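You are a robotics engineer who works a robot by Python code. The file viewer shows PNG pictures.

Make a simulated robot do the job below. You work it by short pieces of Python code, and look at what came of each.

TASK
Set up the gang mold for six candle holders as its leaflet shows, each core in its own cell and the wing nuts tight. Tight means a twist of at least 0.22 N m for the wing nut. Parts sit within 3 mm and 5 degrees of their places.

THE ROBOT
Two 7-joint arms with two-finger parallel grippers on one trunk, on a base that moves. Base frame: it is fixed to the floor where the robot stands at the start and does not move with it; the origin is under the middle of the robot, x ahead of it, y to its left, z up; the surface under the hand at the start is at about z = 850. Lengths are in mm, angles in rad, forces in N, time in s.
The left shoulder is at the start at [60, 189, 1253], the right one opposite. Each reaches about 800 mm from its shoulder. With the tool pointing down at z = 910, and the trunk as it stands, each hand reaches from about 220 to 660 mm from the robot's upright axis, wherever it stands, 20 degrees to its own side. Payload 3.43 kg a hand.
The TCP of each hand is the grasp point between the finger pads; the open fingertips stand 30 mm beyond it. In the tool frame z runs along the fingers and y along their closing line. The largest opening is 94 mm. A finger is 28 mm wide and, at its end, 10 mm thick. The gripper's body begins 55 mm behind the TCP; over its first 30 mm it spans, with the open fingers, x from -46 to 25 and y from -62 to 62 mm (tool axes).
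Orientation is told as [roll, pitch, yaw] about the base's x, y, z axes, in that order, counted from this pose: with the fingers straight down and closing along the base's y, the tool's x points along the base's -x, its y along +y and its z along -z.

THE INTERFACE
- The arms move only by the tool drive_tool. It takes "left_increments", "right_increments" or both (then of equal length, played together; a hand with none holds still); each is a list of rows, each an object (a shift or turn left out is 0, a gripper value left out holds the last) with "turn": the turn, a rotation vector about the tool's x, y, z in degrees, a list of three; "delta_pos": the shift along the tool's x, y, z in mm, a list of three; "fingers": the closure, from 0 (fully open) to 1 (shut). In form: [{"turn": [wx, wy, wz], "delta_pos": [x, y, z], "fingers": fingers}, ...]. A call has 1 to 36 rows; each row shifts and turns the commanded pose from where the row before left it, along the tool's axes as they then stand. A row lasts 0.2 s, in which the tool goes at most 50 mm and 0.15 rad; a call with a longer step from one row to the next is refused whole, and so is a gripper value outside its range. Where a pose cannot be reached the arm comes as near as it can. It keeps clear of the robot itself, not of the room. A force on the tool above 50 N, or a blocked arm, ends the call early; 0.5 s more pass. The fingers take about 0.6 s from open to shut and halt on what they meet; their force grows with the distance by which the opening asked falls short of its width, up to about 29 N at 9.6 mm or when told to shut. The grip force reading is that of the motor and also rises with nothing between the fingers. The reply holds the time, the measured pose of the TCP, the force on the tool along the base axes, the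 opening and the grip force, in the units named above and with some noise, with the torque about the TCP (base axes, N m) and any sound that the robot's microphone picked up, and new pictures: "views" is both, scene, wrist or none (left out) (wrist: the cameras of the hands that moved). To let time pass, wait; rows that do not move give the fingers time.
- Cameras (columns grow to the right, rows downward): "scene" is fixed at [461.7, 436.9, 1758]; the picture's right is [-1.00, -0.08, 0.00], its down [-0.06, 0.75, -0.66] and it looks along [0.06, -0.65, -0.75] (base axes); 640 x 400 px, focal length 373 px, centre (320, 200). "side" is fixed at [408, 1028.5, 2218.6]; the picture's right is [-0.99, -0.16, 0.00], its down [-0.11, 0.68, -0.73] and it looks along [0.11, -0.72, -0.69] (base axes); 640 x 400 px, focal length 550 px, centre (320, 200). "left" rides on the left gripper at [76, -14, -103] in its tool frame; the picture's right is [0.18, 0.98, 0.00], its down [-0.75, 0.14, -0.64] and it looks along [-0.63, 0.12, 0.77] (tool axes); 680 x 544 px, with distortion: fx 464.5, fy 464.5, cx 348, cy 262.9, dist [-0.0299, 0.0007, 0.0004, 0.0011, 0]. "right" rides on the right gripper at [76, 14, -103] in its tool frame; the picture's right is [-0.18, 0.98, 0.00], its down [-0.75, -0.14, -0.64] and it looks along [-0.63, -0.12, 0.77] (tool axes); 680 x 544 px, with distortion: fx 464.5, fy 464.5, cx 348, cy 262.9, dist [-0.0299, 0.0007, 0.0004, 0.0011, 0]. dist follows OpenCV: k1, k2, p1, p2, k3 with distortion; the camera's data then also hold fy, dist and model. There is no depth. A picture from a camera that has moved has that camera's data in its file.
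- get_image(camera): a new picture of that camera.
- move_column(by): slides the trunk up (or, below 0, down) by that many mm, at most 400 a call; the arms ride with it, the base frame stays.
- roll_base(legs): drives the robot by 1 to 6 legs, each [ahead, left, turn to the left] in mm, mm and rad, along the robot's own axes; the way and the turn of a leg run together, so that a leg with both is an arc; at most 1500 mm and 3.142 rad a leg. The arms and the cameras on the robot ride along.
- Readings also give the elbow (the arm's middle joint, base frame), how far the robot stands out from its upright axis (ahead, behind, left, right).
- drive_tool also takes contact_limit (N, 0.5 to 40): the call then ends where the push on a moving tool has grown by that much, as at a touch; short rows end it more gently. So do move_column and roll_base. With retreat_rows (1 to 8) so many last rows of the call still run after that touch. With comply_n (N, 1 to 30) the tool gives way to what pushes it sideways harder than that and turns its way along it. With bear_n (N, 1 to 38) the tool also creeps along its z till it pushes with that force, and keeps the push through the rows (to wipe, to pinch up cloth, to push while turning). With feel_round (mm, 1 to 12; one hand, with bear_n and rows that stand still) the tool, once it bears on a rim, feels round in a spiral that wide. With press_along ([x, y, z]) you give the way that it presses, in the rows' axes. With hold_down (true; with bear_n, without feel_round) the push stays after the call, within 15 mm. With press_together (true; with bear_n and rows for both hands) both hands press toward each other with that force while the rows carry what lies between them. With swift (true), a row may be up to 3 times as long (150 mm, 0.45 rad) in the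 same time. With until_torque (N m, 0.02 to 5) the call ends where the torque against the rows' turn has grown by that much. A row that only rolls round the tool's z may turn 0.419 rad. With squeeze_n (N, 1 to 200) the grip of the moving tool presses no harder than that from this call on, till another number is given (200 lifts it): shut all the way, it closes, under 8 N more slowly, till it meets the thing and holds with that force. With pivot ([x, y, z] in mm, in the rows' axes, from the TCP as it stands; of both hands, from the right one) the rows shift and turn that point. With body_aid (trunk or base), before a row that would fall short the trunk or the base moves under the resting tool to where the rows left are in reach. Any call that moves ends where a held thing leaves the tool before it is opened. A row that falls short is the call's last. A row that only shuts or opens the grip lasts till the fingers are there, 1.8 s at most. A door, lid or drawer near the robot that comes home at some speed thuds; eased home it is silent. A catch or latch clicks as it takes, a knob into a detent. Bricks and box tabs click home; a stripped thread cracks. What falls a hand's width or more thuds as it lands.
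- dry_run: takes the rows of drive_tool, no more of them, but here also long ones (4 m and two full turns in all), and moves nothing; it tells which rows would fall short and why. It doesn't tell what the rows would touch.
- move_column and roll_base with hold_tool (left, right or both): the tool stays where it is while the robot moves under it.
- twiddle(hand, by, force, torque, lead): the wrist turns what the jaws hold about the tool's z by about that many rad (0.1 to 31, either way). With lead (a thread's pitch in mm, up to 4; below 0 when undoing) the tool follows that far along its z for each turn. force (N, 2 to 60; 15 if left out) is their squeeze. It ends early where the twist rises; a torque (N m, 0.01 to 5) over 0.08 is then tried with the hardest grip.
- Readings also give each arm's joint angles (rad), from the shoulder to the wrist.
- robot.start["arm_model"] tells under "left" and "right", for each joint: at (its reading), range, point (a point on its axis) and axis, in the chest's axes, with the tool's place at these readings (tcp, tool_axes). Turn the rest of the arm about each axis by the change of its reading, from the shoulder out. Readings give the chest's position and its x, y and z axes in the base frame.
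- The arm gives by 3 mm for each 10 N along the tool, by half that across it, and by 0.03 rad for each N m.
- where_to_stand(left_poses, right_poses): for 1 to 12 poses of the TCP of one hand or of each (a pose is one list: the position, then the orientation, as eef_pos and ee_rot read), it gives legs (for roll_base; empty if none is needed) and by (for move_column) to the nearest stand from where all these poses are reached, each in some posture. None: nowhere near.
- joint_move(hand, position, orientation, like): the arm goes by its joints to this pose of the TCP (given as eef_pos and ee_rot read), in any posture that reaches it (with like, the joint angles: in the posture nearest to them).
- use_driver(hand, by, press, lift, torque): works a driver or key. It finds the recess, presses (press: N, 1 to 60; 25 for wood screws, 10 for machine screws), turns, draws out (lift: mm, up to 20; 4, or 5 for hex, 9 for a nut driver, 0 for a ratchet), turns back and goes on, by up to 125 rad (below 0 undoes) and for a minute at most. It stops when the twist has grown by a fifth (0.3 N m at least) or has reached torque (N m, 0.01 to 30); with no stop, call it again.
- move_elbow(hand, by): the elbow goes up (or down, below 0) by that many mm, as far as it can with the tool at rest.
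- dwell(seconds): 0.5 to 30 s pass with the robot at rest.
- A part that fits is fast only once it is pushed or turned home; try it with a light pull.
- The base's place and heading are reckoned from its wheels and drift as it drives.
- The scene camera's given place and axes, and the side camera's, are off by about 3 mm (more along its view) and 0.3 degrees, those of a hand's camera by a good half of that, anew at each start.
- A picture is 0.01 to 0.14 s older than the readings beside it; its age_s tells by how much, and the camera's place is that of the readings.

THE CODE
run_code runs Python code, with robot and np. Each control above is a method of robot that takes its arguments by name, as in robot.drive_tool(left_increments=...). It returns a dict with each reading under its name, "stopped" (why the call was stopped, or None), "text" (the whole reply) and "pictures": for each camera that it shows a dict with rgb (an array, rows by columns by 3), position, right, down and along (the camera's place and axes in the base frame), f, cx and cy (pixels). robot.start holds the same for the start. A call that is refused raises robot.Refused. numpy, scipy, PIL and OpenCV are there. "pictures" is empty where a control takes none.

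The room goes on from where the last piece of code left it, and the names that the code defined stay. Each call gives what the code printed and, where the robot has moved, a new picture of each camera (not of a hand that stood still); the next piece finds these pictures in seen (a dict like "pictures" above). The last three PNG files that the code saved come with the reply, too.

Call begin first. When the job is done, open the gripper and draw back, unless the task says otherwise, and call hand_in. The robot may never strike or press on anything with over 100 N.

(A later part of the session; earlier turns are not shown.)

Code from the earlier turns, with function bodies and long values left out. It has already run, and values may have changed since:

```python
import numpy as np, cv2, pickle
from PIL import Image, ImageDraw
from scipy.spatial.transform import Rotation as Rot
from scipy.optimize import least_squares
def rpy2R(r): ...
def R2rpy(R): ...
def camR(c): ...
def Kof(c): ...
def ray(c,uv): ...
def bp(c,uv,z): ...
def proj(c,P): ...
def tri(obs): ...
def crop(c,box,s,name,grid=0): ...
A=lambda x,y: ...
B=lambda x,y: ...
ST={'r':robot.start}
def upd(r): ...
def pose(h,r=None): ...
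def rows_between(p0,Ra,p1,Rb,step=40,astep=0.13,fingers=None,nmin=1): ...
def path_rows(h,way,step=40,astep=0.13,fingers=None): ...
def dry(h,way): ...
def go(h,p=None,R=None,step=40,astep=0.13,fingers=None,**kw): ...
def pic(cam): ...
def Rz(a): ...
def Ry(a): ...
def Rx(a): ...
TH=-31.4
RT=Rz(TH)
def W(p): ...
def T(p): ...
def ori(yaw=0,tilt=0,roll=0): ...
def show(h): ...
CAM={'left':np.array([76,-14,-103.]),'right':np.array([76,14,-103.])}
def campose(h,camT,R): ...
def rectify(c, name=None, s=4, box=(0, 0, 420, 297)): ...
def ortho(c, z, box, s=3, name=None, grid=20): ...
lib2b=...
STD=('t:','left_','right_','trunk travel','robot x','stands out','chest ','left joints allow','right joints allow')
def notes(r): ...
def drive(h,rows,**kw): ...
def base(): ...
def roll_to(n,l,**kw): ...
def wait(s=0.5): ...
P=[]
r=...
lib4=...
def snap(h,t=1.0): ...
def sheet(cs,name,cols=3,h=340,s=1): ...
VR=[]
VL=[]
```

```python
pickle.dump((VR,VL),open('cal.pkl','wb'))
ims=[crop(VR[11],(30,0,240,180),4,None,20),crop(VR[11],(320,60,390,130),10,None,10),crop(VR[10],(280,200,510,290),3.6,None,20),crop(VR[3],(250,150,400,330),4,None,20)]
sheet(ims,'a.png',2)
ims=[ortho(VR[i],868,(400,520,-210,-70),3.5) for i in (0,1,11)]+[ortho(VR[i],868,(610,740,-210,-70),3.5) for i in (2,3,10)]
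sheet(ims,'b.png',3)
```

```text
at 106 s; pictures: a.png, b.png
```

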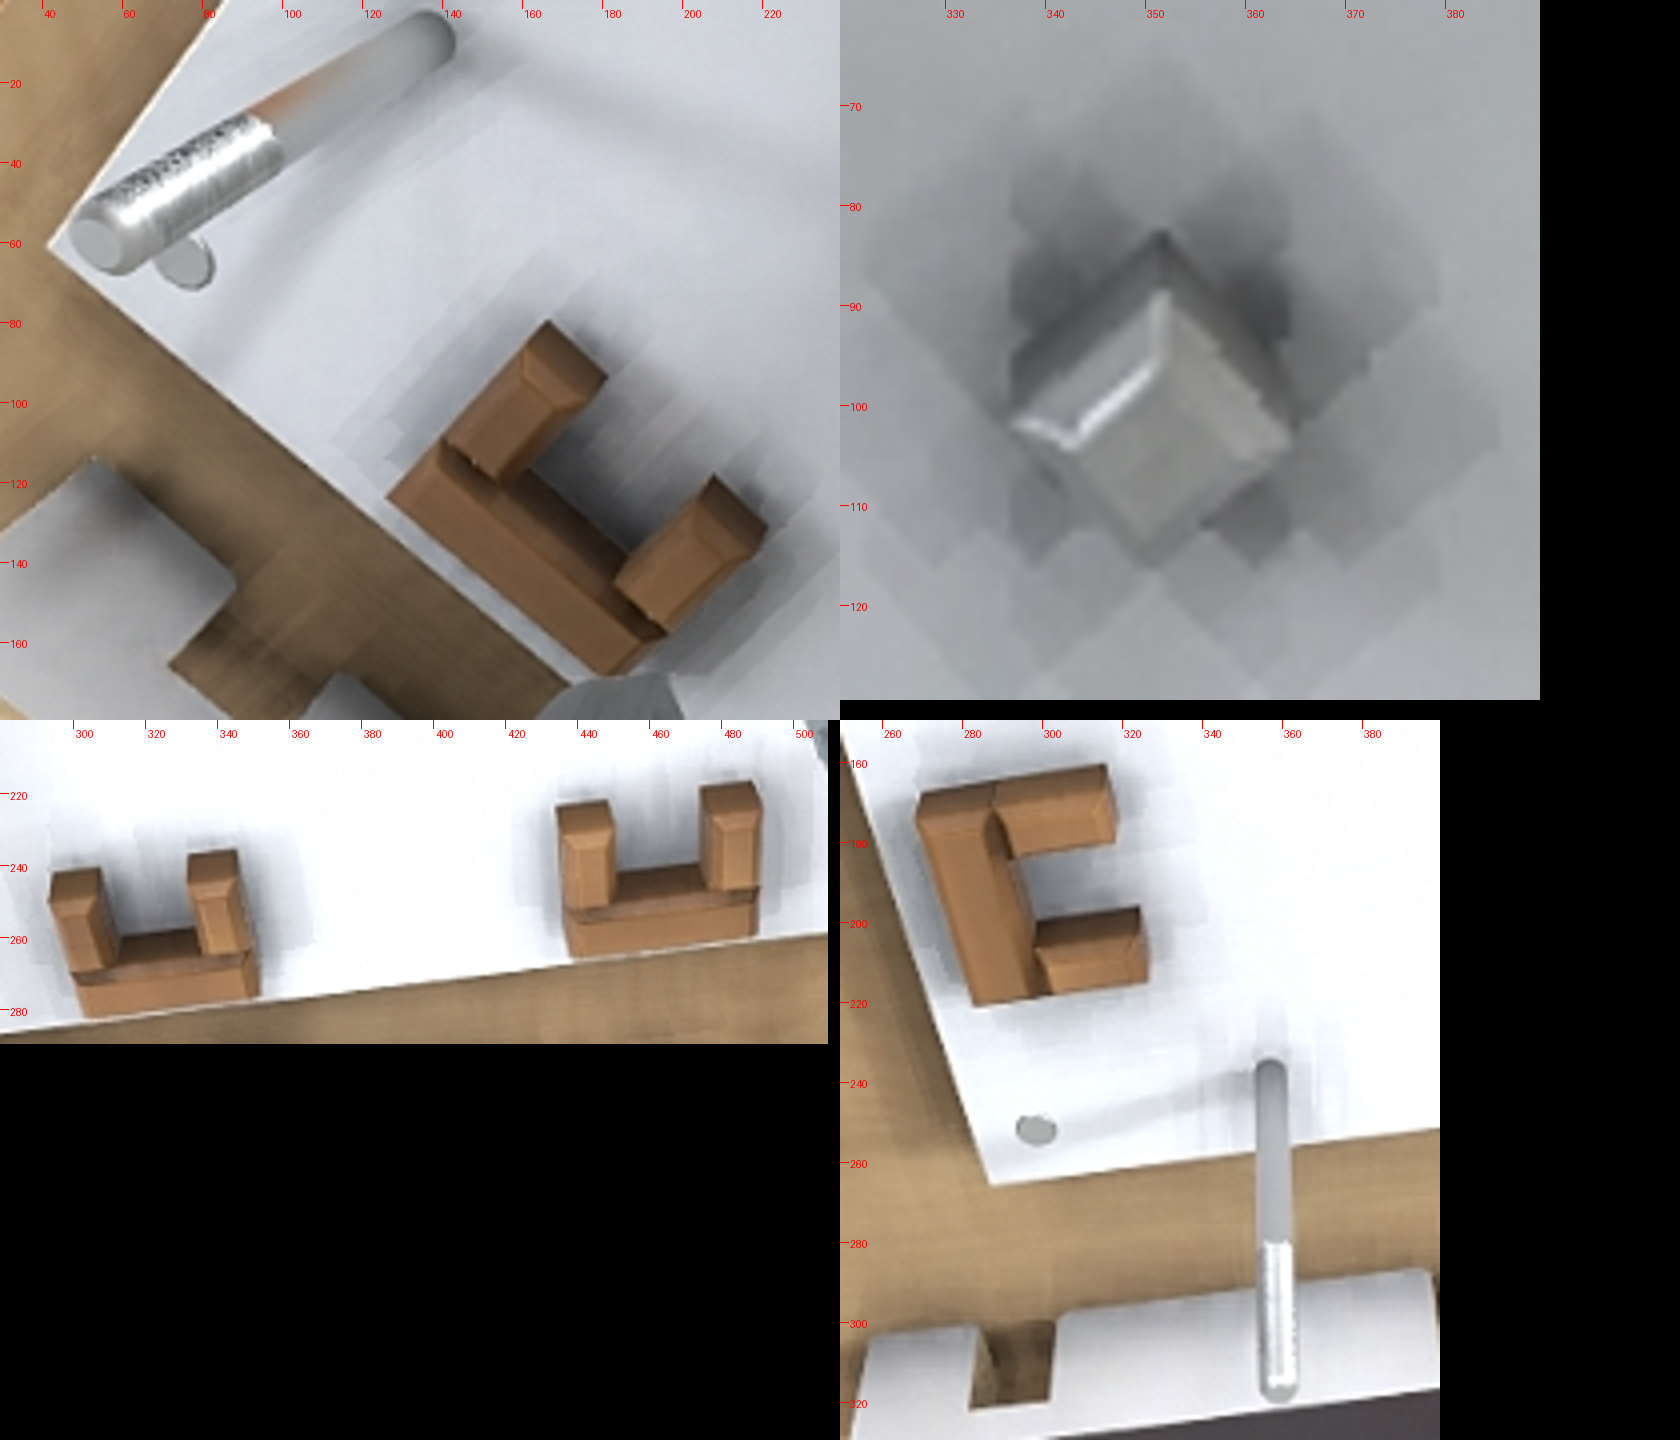

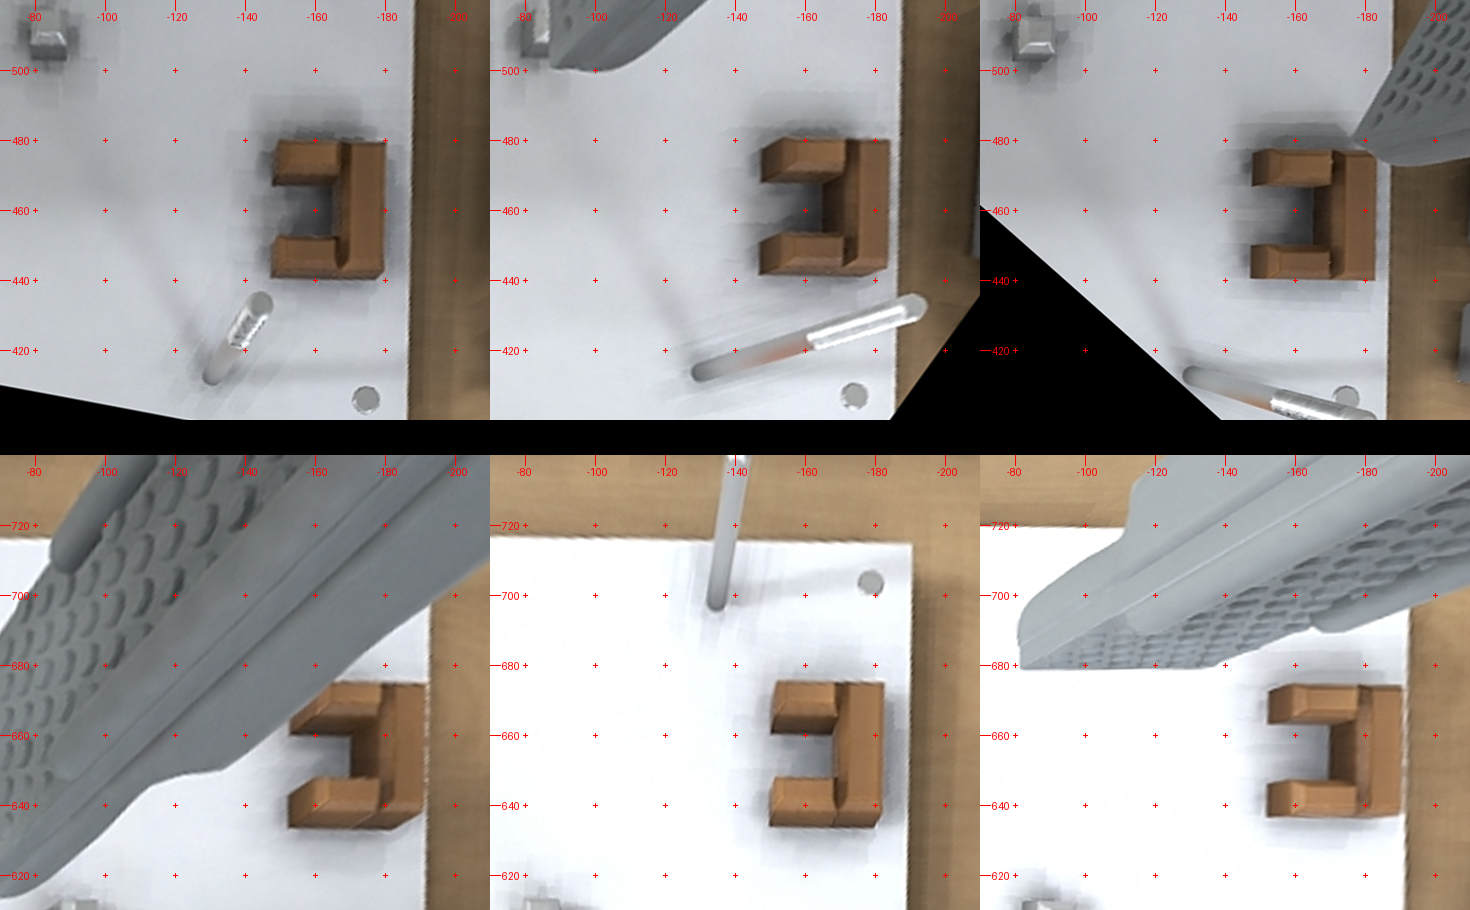

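```python
lib5=r'''
from scipy.spatial import ConvexHull
from scipy import ndimage as ndi
CC={'left':np.zeros(6),'right':np.zeros(6)}
def fixcam(c,cc=None,dv=None):
    if 'hand' not in c: return c
    cc=CC[c['hand']] if cc is None else cc
    M=camR(c); M2=M@Rot.from_rotvec(np.radians(cc[3:6])).as_matrix(); p=np.array(c['position'])+c['R']@cc[:3]
    if dv is not None:
        Q=Rot.from_rotvec(np.radians(W(dv[3:6]))).as_matrix(); M2=Q@M2; p=c['tcp']+Q@(p-c['tcp'])+W(dv[:3])
    d=dict(c); d.pop('hand'); d['h']=c['hand']; d.update(position=p,right=M2[:,0],down=M2[:,1],along=M2[:,2]); return d
def toolcam(c):
    # camera expressed in the tool frame
    d=dict(fixcam(c)); R=c['R']
    d['position']=R.T@(d['position']-c['tcp'])
    for k in ('right','down','along'): d[k]=R.T@d[k]
    return d
def boxv(x0,x1,y0,y1,z0,z1,ch=0):
    b=[[x,y,z] for z in (z0,z1-ch) for x,y in ((x0,y0),(x1,y0),(x1,y1),(x0,y1))]
    if ch: b+=[[x,y,z1] for x,y in ((x0+ch,y0+ch),(x1-ch,y0+ch),(x1-ch,y1-ch),(x0+ch,y1-ch))]
    return np.array(b,float)
def gmask(c,w=None):
    t=toolcam(c); w=c['w'] if w is None else w
    m=np.zeros(c['rgb'].shape[:2],np.uint8)
    ps=[boxv(-46,27,-64,64,-90,-53)]
    for s in (1,-1):
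        a=w/2-1.5
        ps+=[boxv(-15,15,s*a,s*(a+13),-55,32),boxv(-16,16,s*a,s*(a+19),-55,12),boxv(-18,18,s*a,s*(a+28),-62,-40)]
    for P in ps:
        Q=(P-t['position'])@camR(t)
        P=P[Q[:,2]>3]
        tt=dict(t); tt['dist']=np.zeros(5)
        uv=np.clip(proj(tt,P),-3000,3000).astype(np.int32)
        cv2.fillConvexPoly(m,cv2.convexHull(uv),1)
    h=c.get('hand')
    pl=np.array([[0,383],[680,278],[680,544],[0,544]]) if h=='right' else np.array([[0,283],[680,368],[680,544],[0,544]])
    cv2.fillPoly(m,[pl],1)
    return cv2.dilate(m,np.ones((7,7),np.uint8))
def chan(c,k):
    key='_ch'+k
    if key not in c:
        im=c['rgb'].astype(np.float32); R,G,B=im[...,0],im[...,1],im[...,2]
        c[key]={'B':B,'L':(R+G+B)/3,'R':R,'G':G,'RB':R-B,'nRB':200*(R-B)/(R+G+B+20),'GR':G-R,'BR':B-R,'RG':R-G}[k]
    return c[key]
def search(im,uv,nrm,wd,pol=0,thr=4):
    s=np.arange(-wd-1.5,wd+1.51,0.25); tg=np.c_[-nrm[:,1],nrm[:,0]]
    pr=0
    for o in (-1,0,1):
        q=uv[:,None]+s[None,:,None]*nrm[:,None]+o*tg[:,None]
        pr=pr+ndi.map_coordinates(im,[q[...,1],q[...,0]],order=1,mode='nearest')/3
    g=ndi.gaussian_filter1d(pr,2.5,axis=1,order=1)*4
    pol=np.broadcast_to(pol,len(uv))[:,None]
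    g=np.where(pol==0,np.abs(g),g*pol)
    k=np.argmax((g*(1-0.3*(s/(wd+1.5))**2))[:,4:-4],1)+4; i=np.arange(len(uv))
    for _ in range(3):
        k=np.clip(k+(g[i,np.minimum(k+1,len(s)-1)]>g[i,k])-1*(g[i,k-1]>g[i,k]),2,len(s)-3)
    a,b,cc=g[i,k-1],g[i,k],g[i,k+1]
    off=s[k]+0.25*np.clip(0.5*(a-cc)/np.minimum(a-2*b+cc,-1e-6),-1,1)
    ok=(b>thr)&(np.abs(off)<=wd+0.3)
    return uv+off[:,None]*nrm,ok
def gather(cam,c,V,pieces,lines,wd,mask,occ=(),sp=4):
    """pieces: (idx,chan,pol) silhouettes, pol = sign of change going outward; lines: (i,j,k_inside,chan,pol)"""
    Q=(V-cam['position'])@camR(cam); uv=proj(cam,V)
    bad=(Q[:,2]<20)|(np.hypot(Q[:,0],Q[:,1])>1.6*Q[:,2])
    hulls=[];E=[]
    for pi,(idx,ch,pol) in enumerate(pieces):
        idx=np.array(idx)
        if bad[idx].any(): hulls.append(None); continue
        H=ConvexHull(uv[idx]); hulls.append(H.equations); hv=idx[H.vertices]
        if ch is None: continue
        for a,b in zip(hv,np.roll(hv,-1)): E.append((a,b,V[idx].mean(0),ch,pol,pi))
    for (a,b,k,ch,pol,*own) in lines: E.append((a,b,V[k] if np.isscalar(k) else V[list(k)].mean(0),ch,pol,own[0] if own else -1))
    out=[]; Hh,Ww=mask.shape
    for a,b,ins,ch,pol,pi in E:
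        Lmm=np.linalg.norm(V[a]-V[b]); dist=np.linalg.norm((V[a]+V[b])/2-cam['position'])
        n=int(max(1,min(60,Lmm*465/dist/sp))); t=(np.arange(n)+.5)/n
        P=V[a]+t[:,None]*(V[b]-V[a]); Qp=(P-cam['position'])@camR(cam)
        ok=(Qp[:,2]>20)&(np.hypot(Qp[:,0],Qp[:,1])<1.2*Qp[:,2])
        if not ok.any(): continue
        t=t[ok];P=P[ok]
        u=proj(cam,P); d=proj(cam,P+(V[b]-V[a])*1e-3)-u; Lp=np.linalg.norm(d,axis=1)*1e3
        if Lp.max()<1.5: continue
        d/=np.linalg.norm(d,axis=1)[:,None]; nr=np.c_[d[:,1],-d[:,0]]
        e=(V[b]-V[a])/Lmm; w_=ins-V[a]; w_=w_-e*(w_@e)
        sg=np.sign(((proj(cam,P+w_*1e-3)-u)*nr).sum(1)); nr=-nr*sg[:,None]
        ok=(u[:,0]>wd+2)&(u[:,0]<Ww-wd-3)&(u[:,1]>wd+2)&(u[:,1]<Hh-wd-3)
        ui=np.clip(u.round().astype(int),0,[Ww-1,Hh-1]); ok&=mask[ui[:,1],ui[:,0]]==0
        for pj,eq in enumerate(hulls):
            if eq is None or pj==pi or (isinstance(pi,(tuple,list)) and pj in pi): continue
            ok&=((u+nr*1.5)@eq[:,:2].T+eq[:,2]).max(1)>0.8
        if not ok.any(): continue
        f,o2=search(chan(c,ch),u[ok],nr[ok],wd,pol)
        if o2.any(): out.append(np.c_[np.full(o2.sum(),a),np.full(o2.sum(),b),t[ok][o2],f[o2],nr[ok][o2]])
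    return np.vstack(out) if out else np.zeros((0,7))
def resid(cam,V,o):
    if len(o)==0: return np.zeros(0)
    a=o[:,0].astype(int);b=o[:,1].astype(int)
    P=V[a]+o[:,2:3]*(V[b]-V[a])
    return ((proj(cam,P)-o[:,3:5])*o[:,5:7]).sum(1)
def overlay(cam,c,V,o,box=(0,0,680,380),s=2,edges=None):
    I=crop(c,box,s,None); d=ImageDraw.Draw(I); f=lambda u:((u[0]-box[0]+.5)*s,(u[1]-box[1]+.5)*s)
    if len(o):
        a=o[:,0].astype(int);b=o[:,1].astype(int); U=proj(cam,V[a]+o[:,2:3]*(V[b]-V[a]))
        for u,g in zip(U,o[:,3:5]):
            x,y=f(g); d.ellipse([x-1,y-1,x+1,y+1],fill=(0,255,0))
            x,y=f(u); d.ellipse([x-1,y-1,x+1,y+1],fill=(255,0,0))
    for a,b in (edges or []):
        P=V[a]+np.linspace(0,1,12)[:,None]*(V[b]-V[a]); Q=(P-cam['position'])@camR(cam); P=P[(Q[:,2]>20)&(np.hypot(Q[:,0],Q[:,1])<1.3*Q[:,2])]
        if len(P)>1: d.line([f(u) for u in proj(cam,P)],fill=(0,255,255))
    return I
def place(P,x,y,z,yaw): return np.array(P,float)@Rz(yaw).T+[x,y,z]
def platemodel(d):
    V=[];pieces=[];lines=[]
    def add(P): i=len(V); V.extend(P); return list(range(i,len(V)))
    a,b=d['a'],d['b']
    i=add([[-a,-b,0],[a,-b,0],[a,b,0],[-a,b,0],[0,0,0]])
    for k in range(4): lines.append((i[k],i[(k+1)%4],i[4],'B',-1))
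    for s in (1,-1):
        for k in (-1,0,1):
            x=k*d['pitch']; g=d['gap']/2; e=d['end']; t=d['t']; h=d['h']
            pieces.append((add(boxv(x-g-t,x+g+t,s*e,s*(e+d['t2']),0,h-2)).__add__(add([[x+u*(g+t-2),s*(e+v),h] for u in (1,-1) for v in (2,d['t2']-2)])),'nRB',-1))
            for u in (1,-1):
                pieces.append((add(boxv(x+u*g,x+u*(g+t),s*(e-d['len']),s*e,0,h-2))+add([[x+u*(g+v),s*(e-w),h] for v in (2,t-2) for w in (2,d['len']-2)]),'nRB',-1))
    for sx in (1,-1):
        for sy in (1,-1):
            pieces.append((add(boxv(sx*d['sx']-4,sx*d['sx']+4,sy*d['sy']-4,sy*d['sy']+4,0,85)),None,0))
    return W(place(V,d['x'],d['y'],d['z'],d['yaw'])),pieces,lines
'''
open('lib5.py','w').write(lib5); exec(lib5)
PD=dict(x=557.,y=13.,z=868.,yaw=-0.8,a=160.,b=201.,pitch=97.,gap=17.,end=180.,t=10.,t2=10.,h=12.,len=18.,sx=142.,sy=145.5)
VV=VR+VL
for c in VV: c['mask']=gmask(c)
keys=['x','y','z','yaw','a','b','pitch','gap','end','t','t2','h','len']
def unpack(x):
    d=dict(PD); d.update(zip(keys,x[:len(keys)])); n=len(keys)
    return d,{'left':x[n:n+6],'right':x[n+6:n+12]}
x=np.r_[[PD[k] for k in keys],np.zeros(12)]
for wd in (9,6,4,3,2.5):
    d,cc=unpack(x); V,pc,ln=platemodel(d)
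    obs=[gather(fixcam(c,cc[c['hand']]),c,V,pc,ln,wd,c['mask']) for c in VV]
    def f(x):
        d,cc=unpack(x); V=platemodel(d)[0]
        return np.concatenate([resid(fixcam(c,cc[c['hand']]),V,o) for c,o in zip(VV,obs)])
    s=least_squares(f,x,loss='soft_l1',f_scale=0.5,max_nfev=15); x=s.x
    print(wd,len(s.fun),np.median(np.abs(s.fun)),x)
d,cc=unpack(x); V=platemodel(d)[0]
print([round(float(np.median(np.abs(resid(fixcam(c,cc[c['hand']]),V,o)))),2) for c,o in zip(VV,obs)])
sheet([overlay(fixcam(VV[i],cc[VV[i]['hand']]),VV[i],V,obs[i],s=1.4) for i in (0,3,10,15,18,23)],'a.png',2,s=0.9)
```

```text
9 3090 0.5903674260598192 [559.     9.48 864.56  -1.12 159.92 199.66  96.53  17.87 178.39   8.49  10.94  11.48  17.7    3.99  -0.66  -1.23  -0.16   0.18   0.14  -1.69  -1.6
   4.01   0.09  -0.03   0.13]
6 3738 0.6331563619405198 [559.05   9.32 854.23  -1.12 160.   199.56  96.46  17.91 178.06   8.44  11.16  11.46  17.64   5.44   1.02   8.42  -0.2   -0.05   0.03  -1.82  -1.56
  14.28   0.12  -0.04   0.1 ]
4 3762 0.638649847350164 [559.06   9.31 853.51  -1.1  160.03 199.59  96.48  17.94 178.08   8.44  11.15  11.51  17.66   5.45   1.06   9.09  -0.2   -0.05   0.01  -1.94  -1.35
  14.76   0.15  -0.07   0.07]
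3 3780 0.6375100651292491 [559.06   9.32 853.06  -1.1  160.04 199.6   96.48  17.94 178.09   8.44  11.14  11.53  17.66   5.48   1.06   9.53  -0.21  -0.05   0.01  -1.93  -1.36
  15.2    0.15  -0.07   0.07]
2.5 3706 0.6049222807592504 [559.07   9.32 852.69  -1.11 160.05 199.57  96.5   17.96 178.08   8.41  11.11  11.56  17.64   5.61   1.31   9.76  -0.2   -0.1   -0.    -1.81  -1.49
  15.69   0.12  -0.05   0.09]
[0.44, 0.53, 1.15, 1.26, 0.31, 0.96, 0.48, 0.64, 0.22, 0.77, 0.69, 0.5, 0.46, 0.43, 0.54, 1.11, 0.51, 1.21, 0.66, 0.21, 0.91, 0.4, 1.0, 0.47, 0.3, 0.7]
at 106 s; pictures: a.png
```

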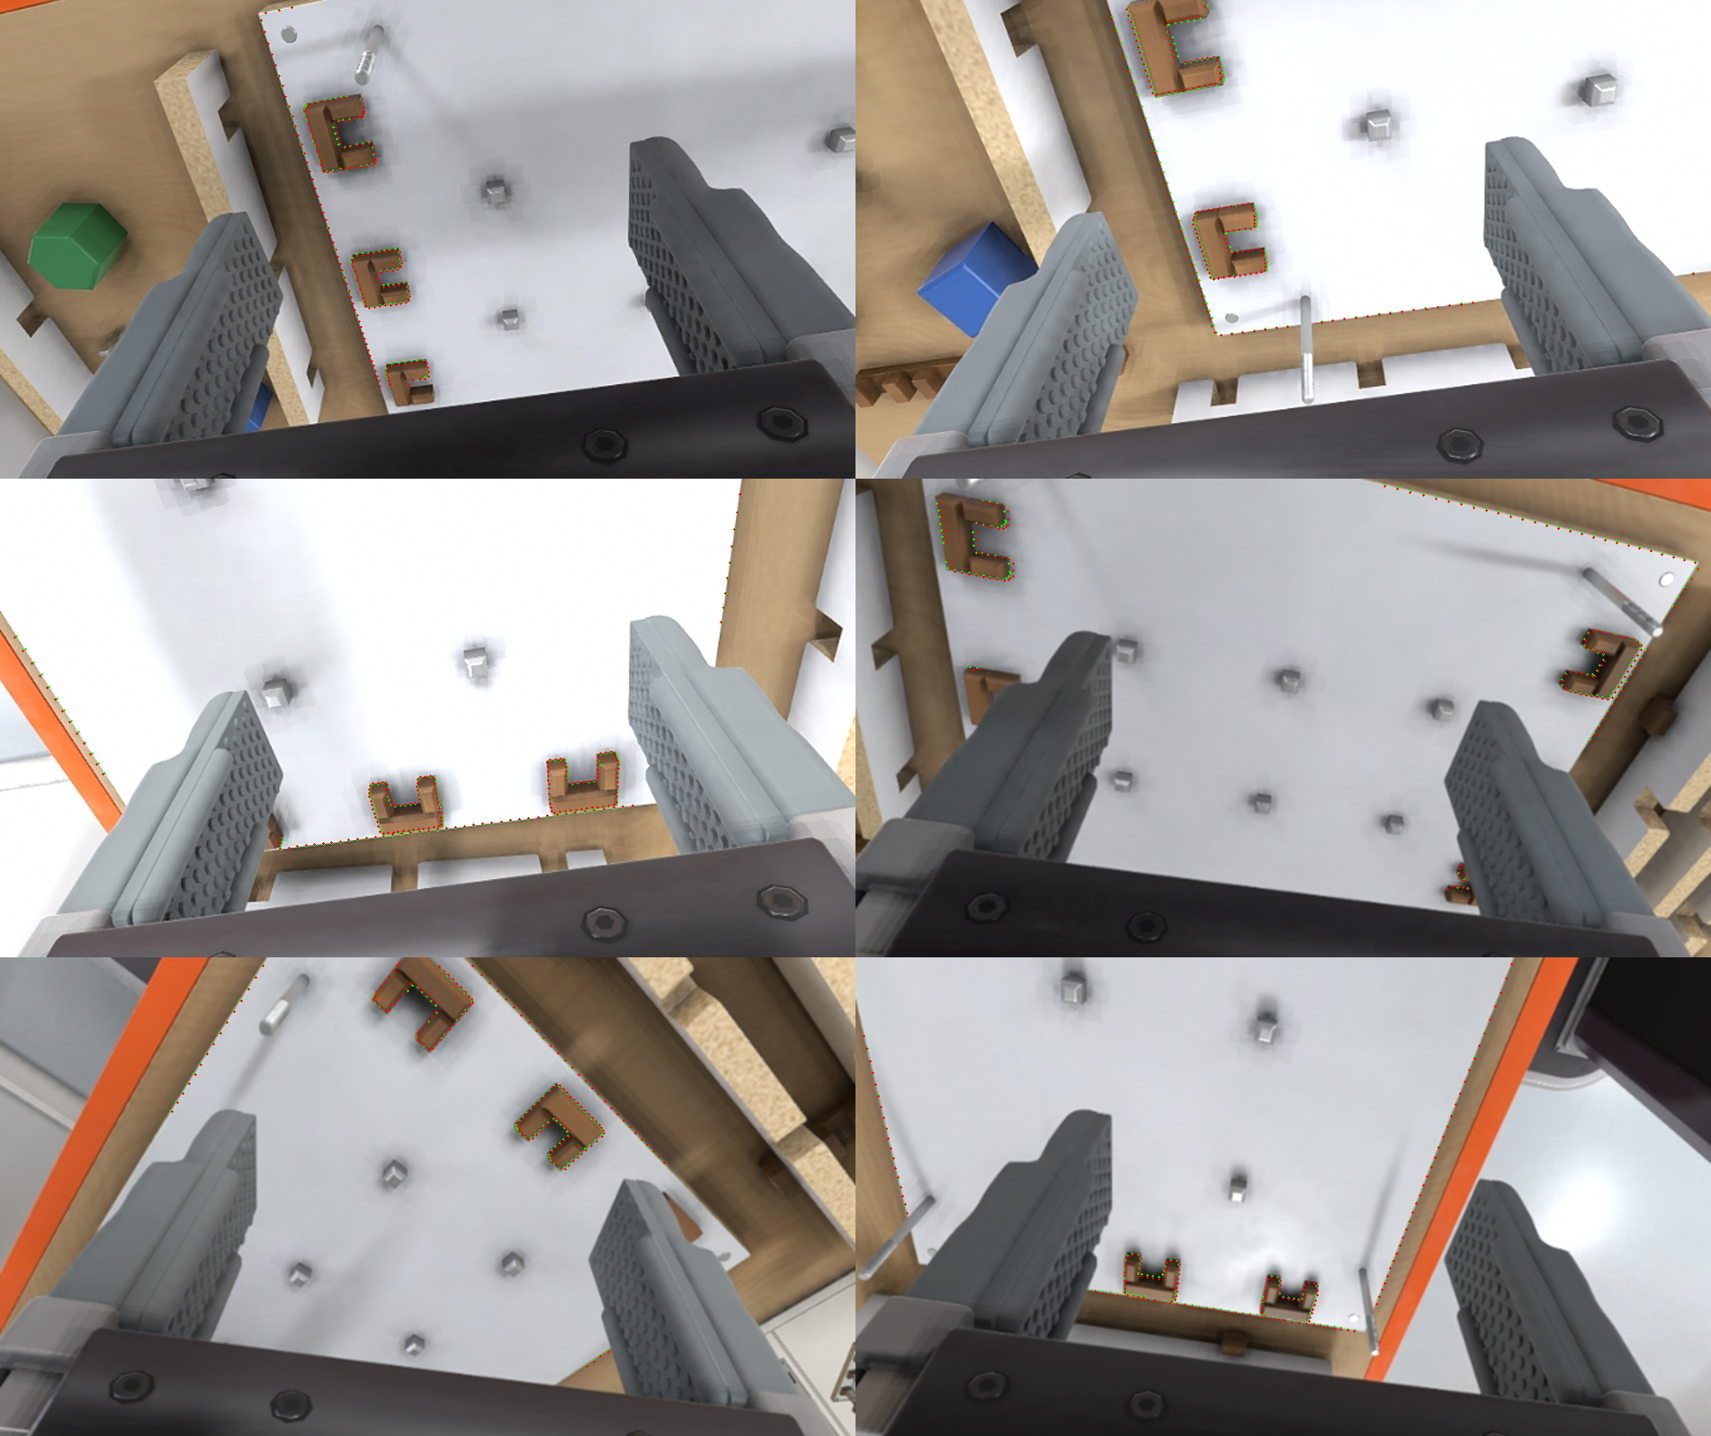

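```python
for c in VV:
    print(c['hand'][0],c['R'].T@(c['position']-c['tcp']), np.degrees(Rot.from_matrix(c['R'].T@camR(c)).as_rotvec()))
```

```text
r [  77.02   14.53 -103.15] [-29.08 -34.89  96.15]
r [  76.41   16.77 -102.4 ] [-28.86 -34.91  96.22]
r [  78.36   14.48 -103.12] [-28.91 -35.06  96.13]
r [  76.8    15.56 -103.43] [-29.05 -34.91  96.2 ]
r [  75.65   16.34 -104.33] [-28.99 -34.95  96.11]
r [  76.08   15.13 -103.07] [-29.   -34.84  96.07]
r [  74.66   15.19 -103.27] [-28.91 -35.    95.96]
r [  74.4    15.21 -103.89] [-29.01 -34.85  96.02]
r [  76.74   12.54 -102.58] [-28.98 -34.9   96.23]
r [  78.41   13.58 -104.15] [-28.99 -34.89  95.93]
r [  75.78   14.89 -103.49] [-29.03 -34.96  96.18]
r [  78.62   12.82 -101.86] [-28.88 -34.95  96.1 ]
r [  76.97   15.82 -103.51] [-28.89 -34.86  96.25]
r [  75.01   15.55 -102.9 ] [-29.02 -34.87  96.07]
l [  76.38  -15.98 -101.65] [-33.27 -27.66  75.93]
l [  78.14  -16.04 -101.88] [-33.18 -27.74  75.95]
l [  76.28  -14.63 -101.77] [-33.3  -27.46  75.95]
l [ 78.59 -16.98 -99.97] [-33.26 -27.63  75.94]
l [ 75.03 -16.23 -99.99] [-33.12 -27.67  75.96]
l [ 75.27 -14.62 -99.62] [-33.18 -27.66  75.94]
l [  74.95  -14.63 -101.05] [-33.26 -27.44  76.12]
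l [  75.99  -15.09 -100.37] [-33.32 -27.45  76.  ]
l [  76.56  -15.66 -101.21] [-33.27 -27.6   76.05]
l [  77.6   -14.64 -100.35] [-33.33 -27.61  75.98]
l [  76.49  -15.58 -102.07] [-33.26 -27.61  76.05]
l [  76.45  -15.02 -100.86] [-33.36 -27.62  75.9 ]
at 106 s; pictures: none, as the robot has not moved
```

```python
MO={h:np.mean([c['R'].T@(c['position']-c['tcp']) for c in VV if c['hand']==h],0) for h in CAM}
MR={h:Rot.from_matrix([c['R'].T@camR(c) for c in VV if c['hand']==h]).mean().as_matrix() for h in CAM}
print(MO)
def blend(c,al,be):
    d=dict(c); h=c['hand']
    d['position']=(1-al)*c['position']+al*(c['tcp']+c['R']@MO[h])
    M=camR(c); rv=Rot.from_matrix(M.T@c['R']@MR[h]).as_rotvec(); M=M@Rot.from_rotvec(be*rv).as_matrix()
    d.update(right=M[:,0],down=M[:,1],along=M[:,2]); return d
x0=x.copy(); n=len(keys); x0[2]+=12; x0[n+2]-=12; x0[n+8]-=12
for al,be in ((0,0),(0.5,0.5),(1,1),(1,0),(0,1)):
    VB=[blend(c,al,be) for c in VV]
    def f(x):
        d,cc=unpack(x); V=platemodel(d)[0]
        return np.concatenate([resid(fixcam(c,cc[c['hand']]),V,o) for c,o in zip(VB,obs)]+[[(x[n+2]+x[n+8])*0.3]])
    s=least_squares(f,x0,loss='soft_l1',f_scale=0.5,max_nfev=12)
    print(al,be,round(s.cost),round(np.median(np.abs(s.fun)),3),s.x)
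```

```text
{'left': array([  76.48,  -15.43, -100.9 ]), 'right': array([  76.49,   14.89, -103.22])}
0 0 881 0.605 [559.07   9.31 864.53  -1.11 160.03 199.56  96.5   17.94 178.07   8.42  11.12  11.55  17.63   5.61   1.28  -2.05  -0.2   -0.1   -0.01  -1.81  -1.48
   3.9    0.12  -0.05   0.08]
0.5 0.5 470 0.378 [559.43   9.3  844.29  -1.12 160.14 200.06  96.32  17.8  178.32   8.54  11.36  11.46  17.6    4.79   0.31  17.82  -0.14   0.09   0.03  -1.47  -2.27
  23.35   0.11   0.06   0.2 ]
1 1 867 0.558 [559.77   9.35 836.94  -1.17 160.34 200.55  96.28  17.8  178.66   8.53  11.45  11.42  17.67   4.53  -0.48  24.76  -0.14   0.22   0.08  -0.83  -2.99
  29.77   0.09   0.15   0.34]
1 0 790 0.551 [559.77   9.36 847.98  -1.08 160.08 200.24  96.18  17.73 178.47   8.55  11.3   11.46  17.71   4.79  -0.9   14.23  -0.2    0.27   0.05  -0.78  -3.26
  19.76   0.01   0.24   0.25]
0 1 922 0.65 [559.1    9.3  853.34  -1.2  160.15 199.79  96.48  17.94 178.18   8.43  11.22  11.54  17.54   4.73   1.31   8.48  -0.04  -0.09   0.06  -2.24  -1.44
  14.28   0.24  -0.11   0.16]
at 106 s; pictures: none, as the robot has not moved
```

```python
def shift(c0,c1,box=(250,20,620,170)):
    a=chan(c0,'L')[box[1]:box[3],box[0]:box[2]]; b=chan(c1,'L')[box[1]:box[3],box[0]:box[2]]
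    M=np.eye(2,3,dtype=np.float32)
    _,M=cv2.findTransformECC(a,b,M,cv2.MOTION_TRANSLATION,(3,100,1e-6),None,3); return M[:,2]
c0=snap('left')
def rep(c): print(T(c['tcp']),np.degrees(R2rpy(RT.T@c['R'])),T(blend(c,0,0)['position']-c['R']@MO['left']),shift(c0,c),c['q'])
rep(c0)
for i in range(4):
    drive('right',[{'delta_pos':[0,0,-5*(-1)**i]}]); rep(snap('left'))
print('left moves')
for dp in ([20,0,0],[-20,0,0],[0,20,0],[0,-20,0],[0,0,-20],[0,0,-40]):
    drive('left',[{'delta_pos':dp}]); drive('left',[{'delta_pos':[-v for v in dp]}]); rep(snap('left'))
print('zero rows')
for i in range(3):
    drive('left',[{'delta_pos':[0,0,0]}]); rep(snap('left'))
```

```text
[ 491.42  102.2  1013.6 ] [-0.06 -0.06 29.97] [ 491.24  102.57 1013.56] [-0. -0.] [-0.276, 0.3, 0.651, 1.929, -0.005, 0.262, 0.815]
[ 491.42  102.2  1013.6 ] [-0.06 -0.06 29.97] [ 491.24  102.57 1013.56] [-0.02  0.01] [-0.276, 0.298, 0.651, 1.929, -0.005, 0.262, 0.815]
[ 491.42  102.2  1013.6 ] [-0.06 -0.06 29.97] [ 491.24  102.57 1013.56] [-0.02  0.04] [-0.276, 0.3, 0.651, 1.929, -0.005, 0.262, 0.815]
[ 491.42  102.2  1013.6 ] [-0.06 -0.06 29.97] [ 491.24  102.57 1013.56] [0.03 0.02] [-0.276, 0.3, 0.651, 1.929, -0.005, 0.262, 0.815]
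[ 491.47  102.12 1013.6 ] [-0.06 -0.06 29.97] [ 491.29  102.48 1013.56] [ 0.06 -0.02] [-0.276, 0.298, 0.651, 1.929, -0.005, 0.262, 0.815]
left moves
[ 490.96  101.22 1013.5 ] [-0.06 -0.06 29.97] [ 489.2   102.84 1012.56] [-2.02  1.26] [-0.276, 0.298, 0.653, 1.93, -0.005, 0.257, 0.813]
[ 490.33  102.83 1011.1 ] [ 0.06 -0.11 30.02] [ 488.68  102.15 1012.47] [-2.35  0.45] [-0.272, 0.3, 0.654, 1.93, -0.005, 0.255, 0.81]
[ 491.01  101.72 1013.  ] [ 0.06 -0.11 30.02] [ 490.97  100.5  1012.37] [1.1  1.09] [-0.279, 0.3, 0.651, 1.927, -0.005, 0.262, 0.817]
[ 492.37  101.03 1014.9 ] [ 0.06 -0.11 30.02] [ 489.25  100.63 1013.97] [-1.53  1.9 ] [-0.279, 0.295, 0.653, 1.93, -0.005, 0.26, 0.817]
[ 493.44  102.15 1013.5 ] [ 0.06 -0.11 30.02] [ 491.4   102.87 1013.97] [ 1.62 -2.34] [-0.274, 0.3, 0.651, 1.923, -0.005, 0.264, 0.812]
[ 490.44  100.55 1013.9 ] [ 0.06 -0.11 30.02] [ 490.46  100.19 1013.97] [-0.63  2.61] [-0.281, 0.295, 0.653, 1.929, -0.005, 0.262, 0.819]
zero rows
[ 490.3   100.58 1014.  ] [ 0.06 -0.11 30.02] [ 490.32  100.22 1013.97] [-0.93  2.76] [-0.281, 0.295, 0.653, 1.93, -0.005, 0.262, 0.819]
[ 490.3   100.58 1014.  ] [ 0.06 -0.11 30.02] [ 490.32  100.22 1013.97] [-0.88  2.73] [-0.281, 0.295, 0.653, 1.93, -0.005, 0.262, 0.819]
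[ 490.3   100.58 1013.9 ] [ 0.06 -0.11 30.02] [ 490.32  100.22 1013.97] [-0.92  2.75] [-0.281, 0.295, 0.653, 1.93, -0.005, 0.262, 0.819]
at 132 s; pictures: scene, side
```

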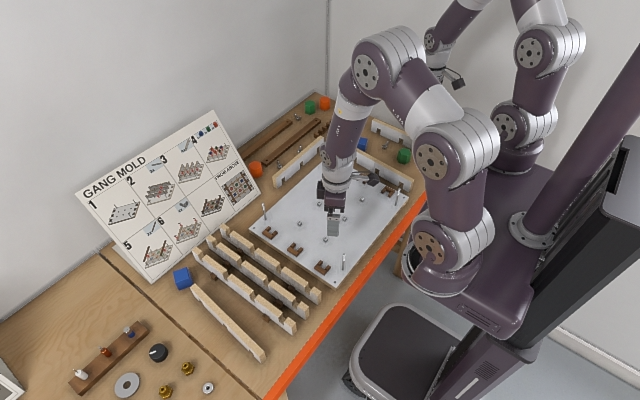

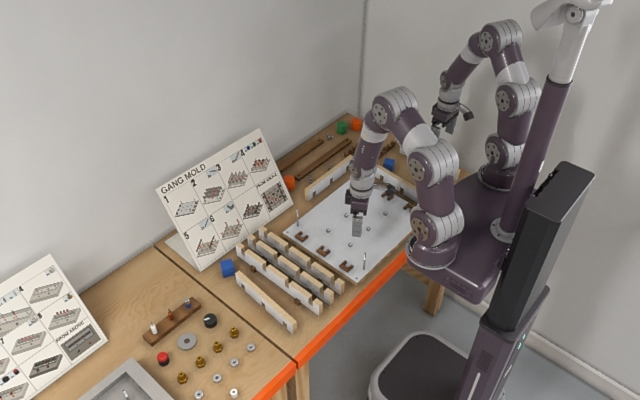

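```python
lib6=r'''
def blend(c):
    if c.get('bl'): return c
    h=c['hand']; d=c; d['raw']={k:c[k] for k in ('position','right','down','along','tcp','R')}
    Rc=camR(c)@MR[h].T; R=c['R']@Rot.from_rotvec(0.5*Rot.from_matrix(c['R'].T@Rc).as_rotvec()).as_matrix()
    tcp=0.5*(c['tcp']+c['position']-R@MO[h]); M=R@MR[h]
    d.update(tcp=tcp,R=R,position=tcp+R@MO[h],right=M[:,0],down=M[:,1],along=M[:,2],bl=True); return d
def snap(h,t=0.8):
    if t: r=wait(t)
    c=dict(pic(h)); p,R=pose(h); c['tcp']=p; c['R']=R; c['hand']=h; c['w']=ST['r'][h+'_width']; c['q']=ST['r'][h+'_joint angles']
    blend(c); c['mask']=gmask(c); return c
def lm(f,x,it=6,sc=0.5,nrob=None,eps=1e-3):
    x=np.array(x,float)
    for _ in range(it):
        r=f(x); J=np.array([(f(x+eps*e)-r)/eps for e in np.eye(len(x))]).T
        w=np.ones(len(r)); n=len(r) if nrob is None else nrob
        dx=np.zeros(len(x))
        for k in range(8):
            rr=r+J@dx; w[:n]=1/(1+(rr[:n]/sc)**2)**(0.5 if k<3 else 1)
            A=J.T@(J*w[:,None]); dx=-np.linalg.solve(A+1e-9*np.eye(len(x)),J.T@(w*r))
        x=x+dx
        if np.abs(dx).max()<2e-3: break
    return x,f(x),np.sqrt(np.diag(np.linalg.inv(A+1e-9*np.eye(len(x)))))
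'''
open('lib6.py','w').write(lib6); exec(lib6)
for c in VV: blend(c)
nv=len(VV); n=len(keys)
x=np.r_[559.43,9.3,867,-1.12,160,200,96.3,17.8,178.3,8.5,11.3,11.5,17.6, 4.8,0.3,-4.9,-.14,.09,.03,-1.47,-2.27,0.6,.11,.06,.2,np.zeros(6*nv)]
for wd in (3,2):
    d,cc=unpack(x); V,pc,ln=platemodel(d); dv=x[n+12:].reshape(nv,6)
    obs=[gather(fixcam(c,cc[c['hand']],v),c,V,pc,ln,wd,c['mask']) for c,v in zip(VV,dv)]
    N=sum(len(o) for o in obs)
    def f(x):
        d,cc=unpack(x); V=platemodel(d)[0]; dv=x[n+12:].reshape(nv,6)
        pri=[(dv/np.r_[[.6]*3,[.07]*3]).ravel()]
        for h in CAM: pri+=[(MR[h].T@cc[h][:3])/[1.7,1.7,5],cc[h][3:]/0.17]
        return np.concatenate([resid(fixcam(c,cc[c['hand']],v),V,o) for c,o,v in zip(VV,obs,dv)]+pri)
    x,r_,sd_=lm(f,x,3,0.5,N)
    print(N,np.median(np.abs(r_[:N])),x[:n+12],sd_[:n+12])
d,cc=unpack(x); dv=x[n+12:].reshape(nv,6); print(dv.std(0))
PD.update(d); CC.update({k:v.copy() for k,v in cc.items()})
sheet([crop(VR[0],(140,150,250,270),6,None,10),crop(VR[0],(480,90,590,210),6,None,10),crop(VL[0],(130,100,240,220),6,None,10),crop(VL[0],(450,160,560,280),6,None,10)],'a.png',2)
for c in (VR[0],VL[0]):
    t=toolcam(c); print(t['position'])
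    for s in (-1,1): print([proj(t,[u,s*c['w']/2,30]) for u in (14,-14)])
```

```text
3785 0.141961201337705 [559.47   9.3  866.04  -1.11 160.   200.    96.2   17.72 178.24   8.6   11.46  11.31  17.59   3.82   0.44  -3.89  -0.01   0.1    0.03  -1.38  -1.33
   2.16   0.02  -0.07   0.13] [0.16 0.17 1.8  0.07 0.25 0.28 0.16 0.09 0.25 0.06 0.1  0.11 0.09 0.44 0.39 1.77 0.06 0.06 0.06 0.42 0.38 1.77 0.05 0.06 0.06]
3779 0.14284715195572387 [559.48   9.31 866.02  -1.11 160.02 200.02  96.21  17.69 178.23   8.62  11.49  11.29  17.57   3.85   0.49  -3.89  -0.02   0.09   0.02  -1.37  -1.33
   2.14   0.03  -0.07   0.13] [0.16 0.17 1.8  0.07 0.25 0.28 0.16 0.09 0.25 0.06 0.1  0.11 0.09 0.44 0.39 1.77 0.06 0.06 0.06 0.42 0.38 1.77 0.05 0.06 0.06]
[0.3  0.3  0.22 0.02 0.02 0.02]
[  75.12   13.55 -101.09]
[array([196.32, 170.3 ]), array([227.13, 239.63])]
[array([499.15, 116.22]), array([497.94, 196.77])]
[  80.33  -14.94 -104.79]
[array([204.13, 128.67]), array([204.81, 204.7 ])]
[array([495.24, 178.2 ]), array([466.15, 244.31])]
at 132 s; pictures: a.png
```

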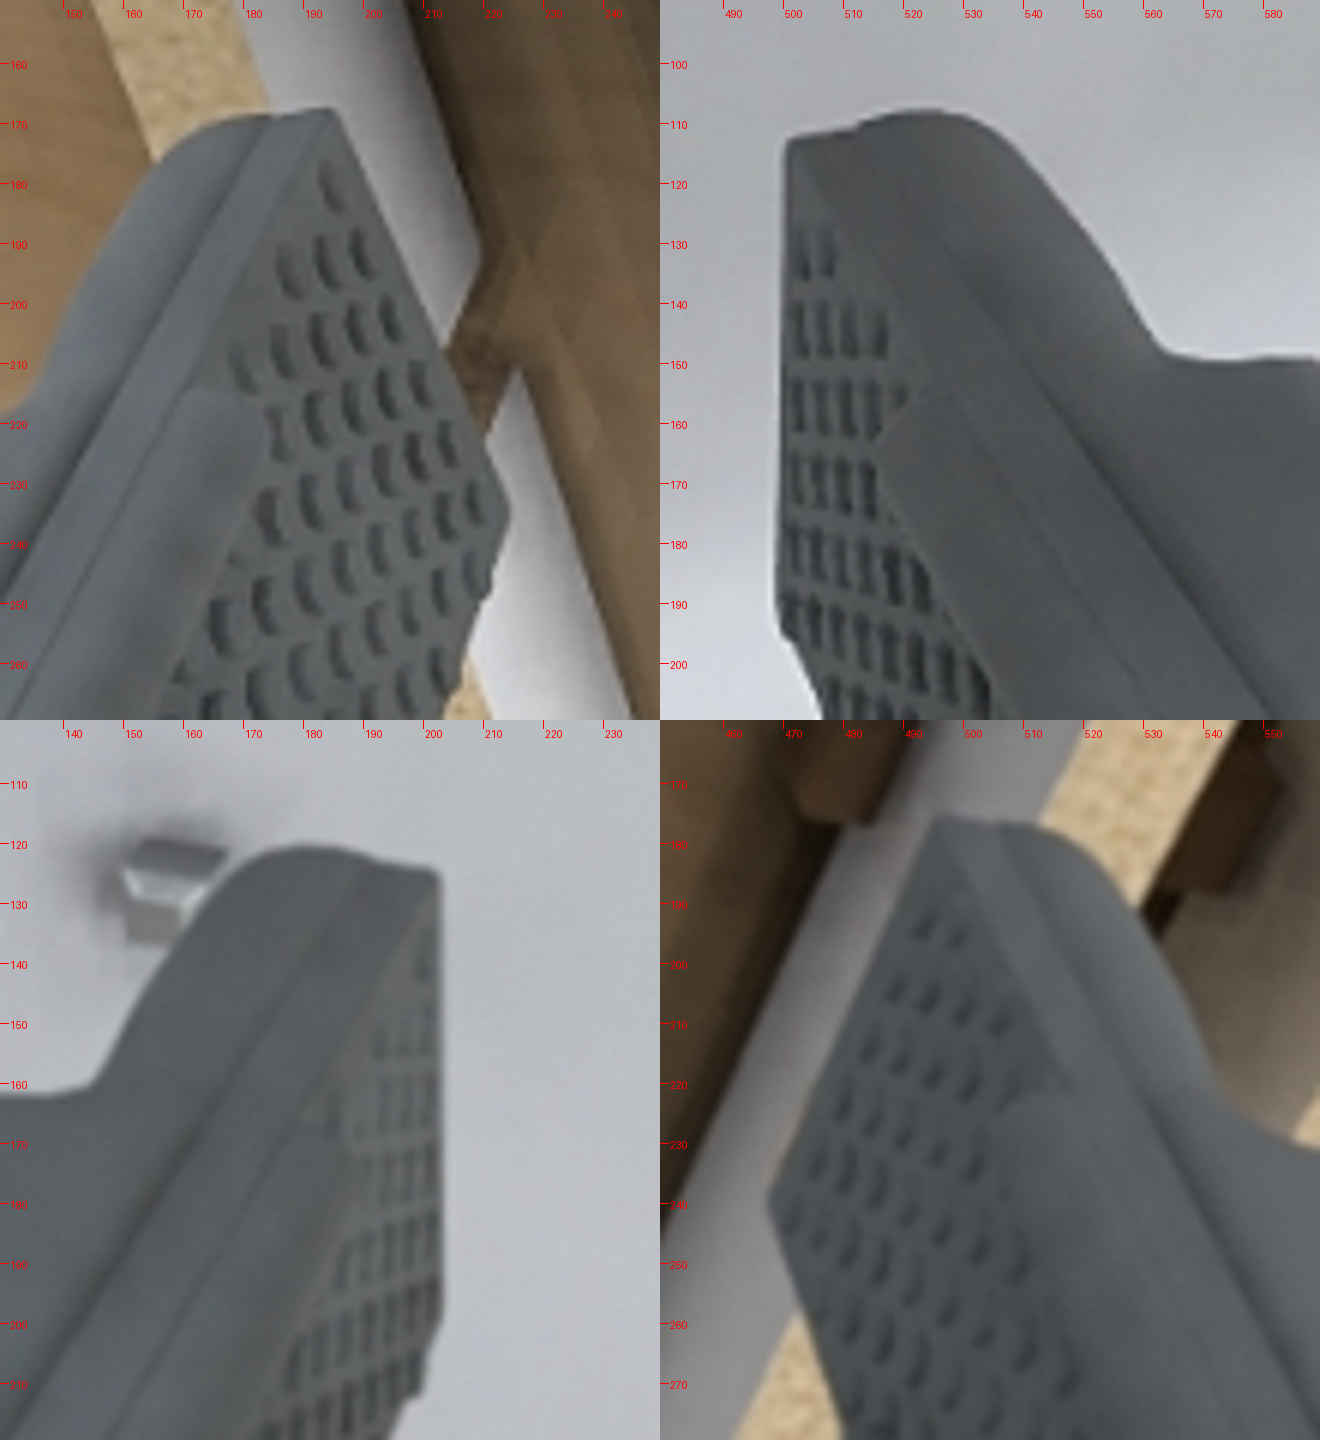

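```python
CC['left'][2]-=2; CC['right'][2]-=2; PD['z']+=2
PD.update(a=160.,b=200.,pitch=96.1)
pickle.dump((CC,MO,MR,PD),open('calib.pkl','wb'))
lib7=r'''
def goT(h,p=None,yaw=None,**kw):
    return go(h,None if p is None else W(p),None if yaw is None else ori(yaw),**kw)
'''
open('lib7.py','w').write(lib7); exec(lib7)
VW=[]
goT('left',(490,100,1080),30)
for p,y in [((430,280,1080),0),((560,280,1040),0),((670,270,1010),0),((660,190,1040),70),((500,190,1040),90)]:
    goT('left',p,y); VW.append(snap('left'))
show('left')
sheet(VW,'a.png',2,s=1.2)
```

```text
left T [ 499.11  189.61 1039.9 ] rpyT [-0.11 -0.23 89.9 ] F [-0.1  -0.41  0.4 ] tq [0.03 0.01 0.03] w 94.2 g 0.1 q [ 0.02  0.22  0.64  1.96 -0.01  0.31  1.57]
at 145 s; pictures: scene, left, side, a.png
```

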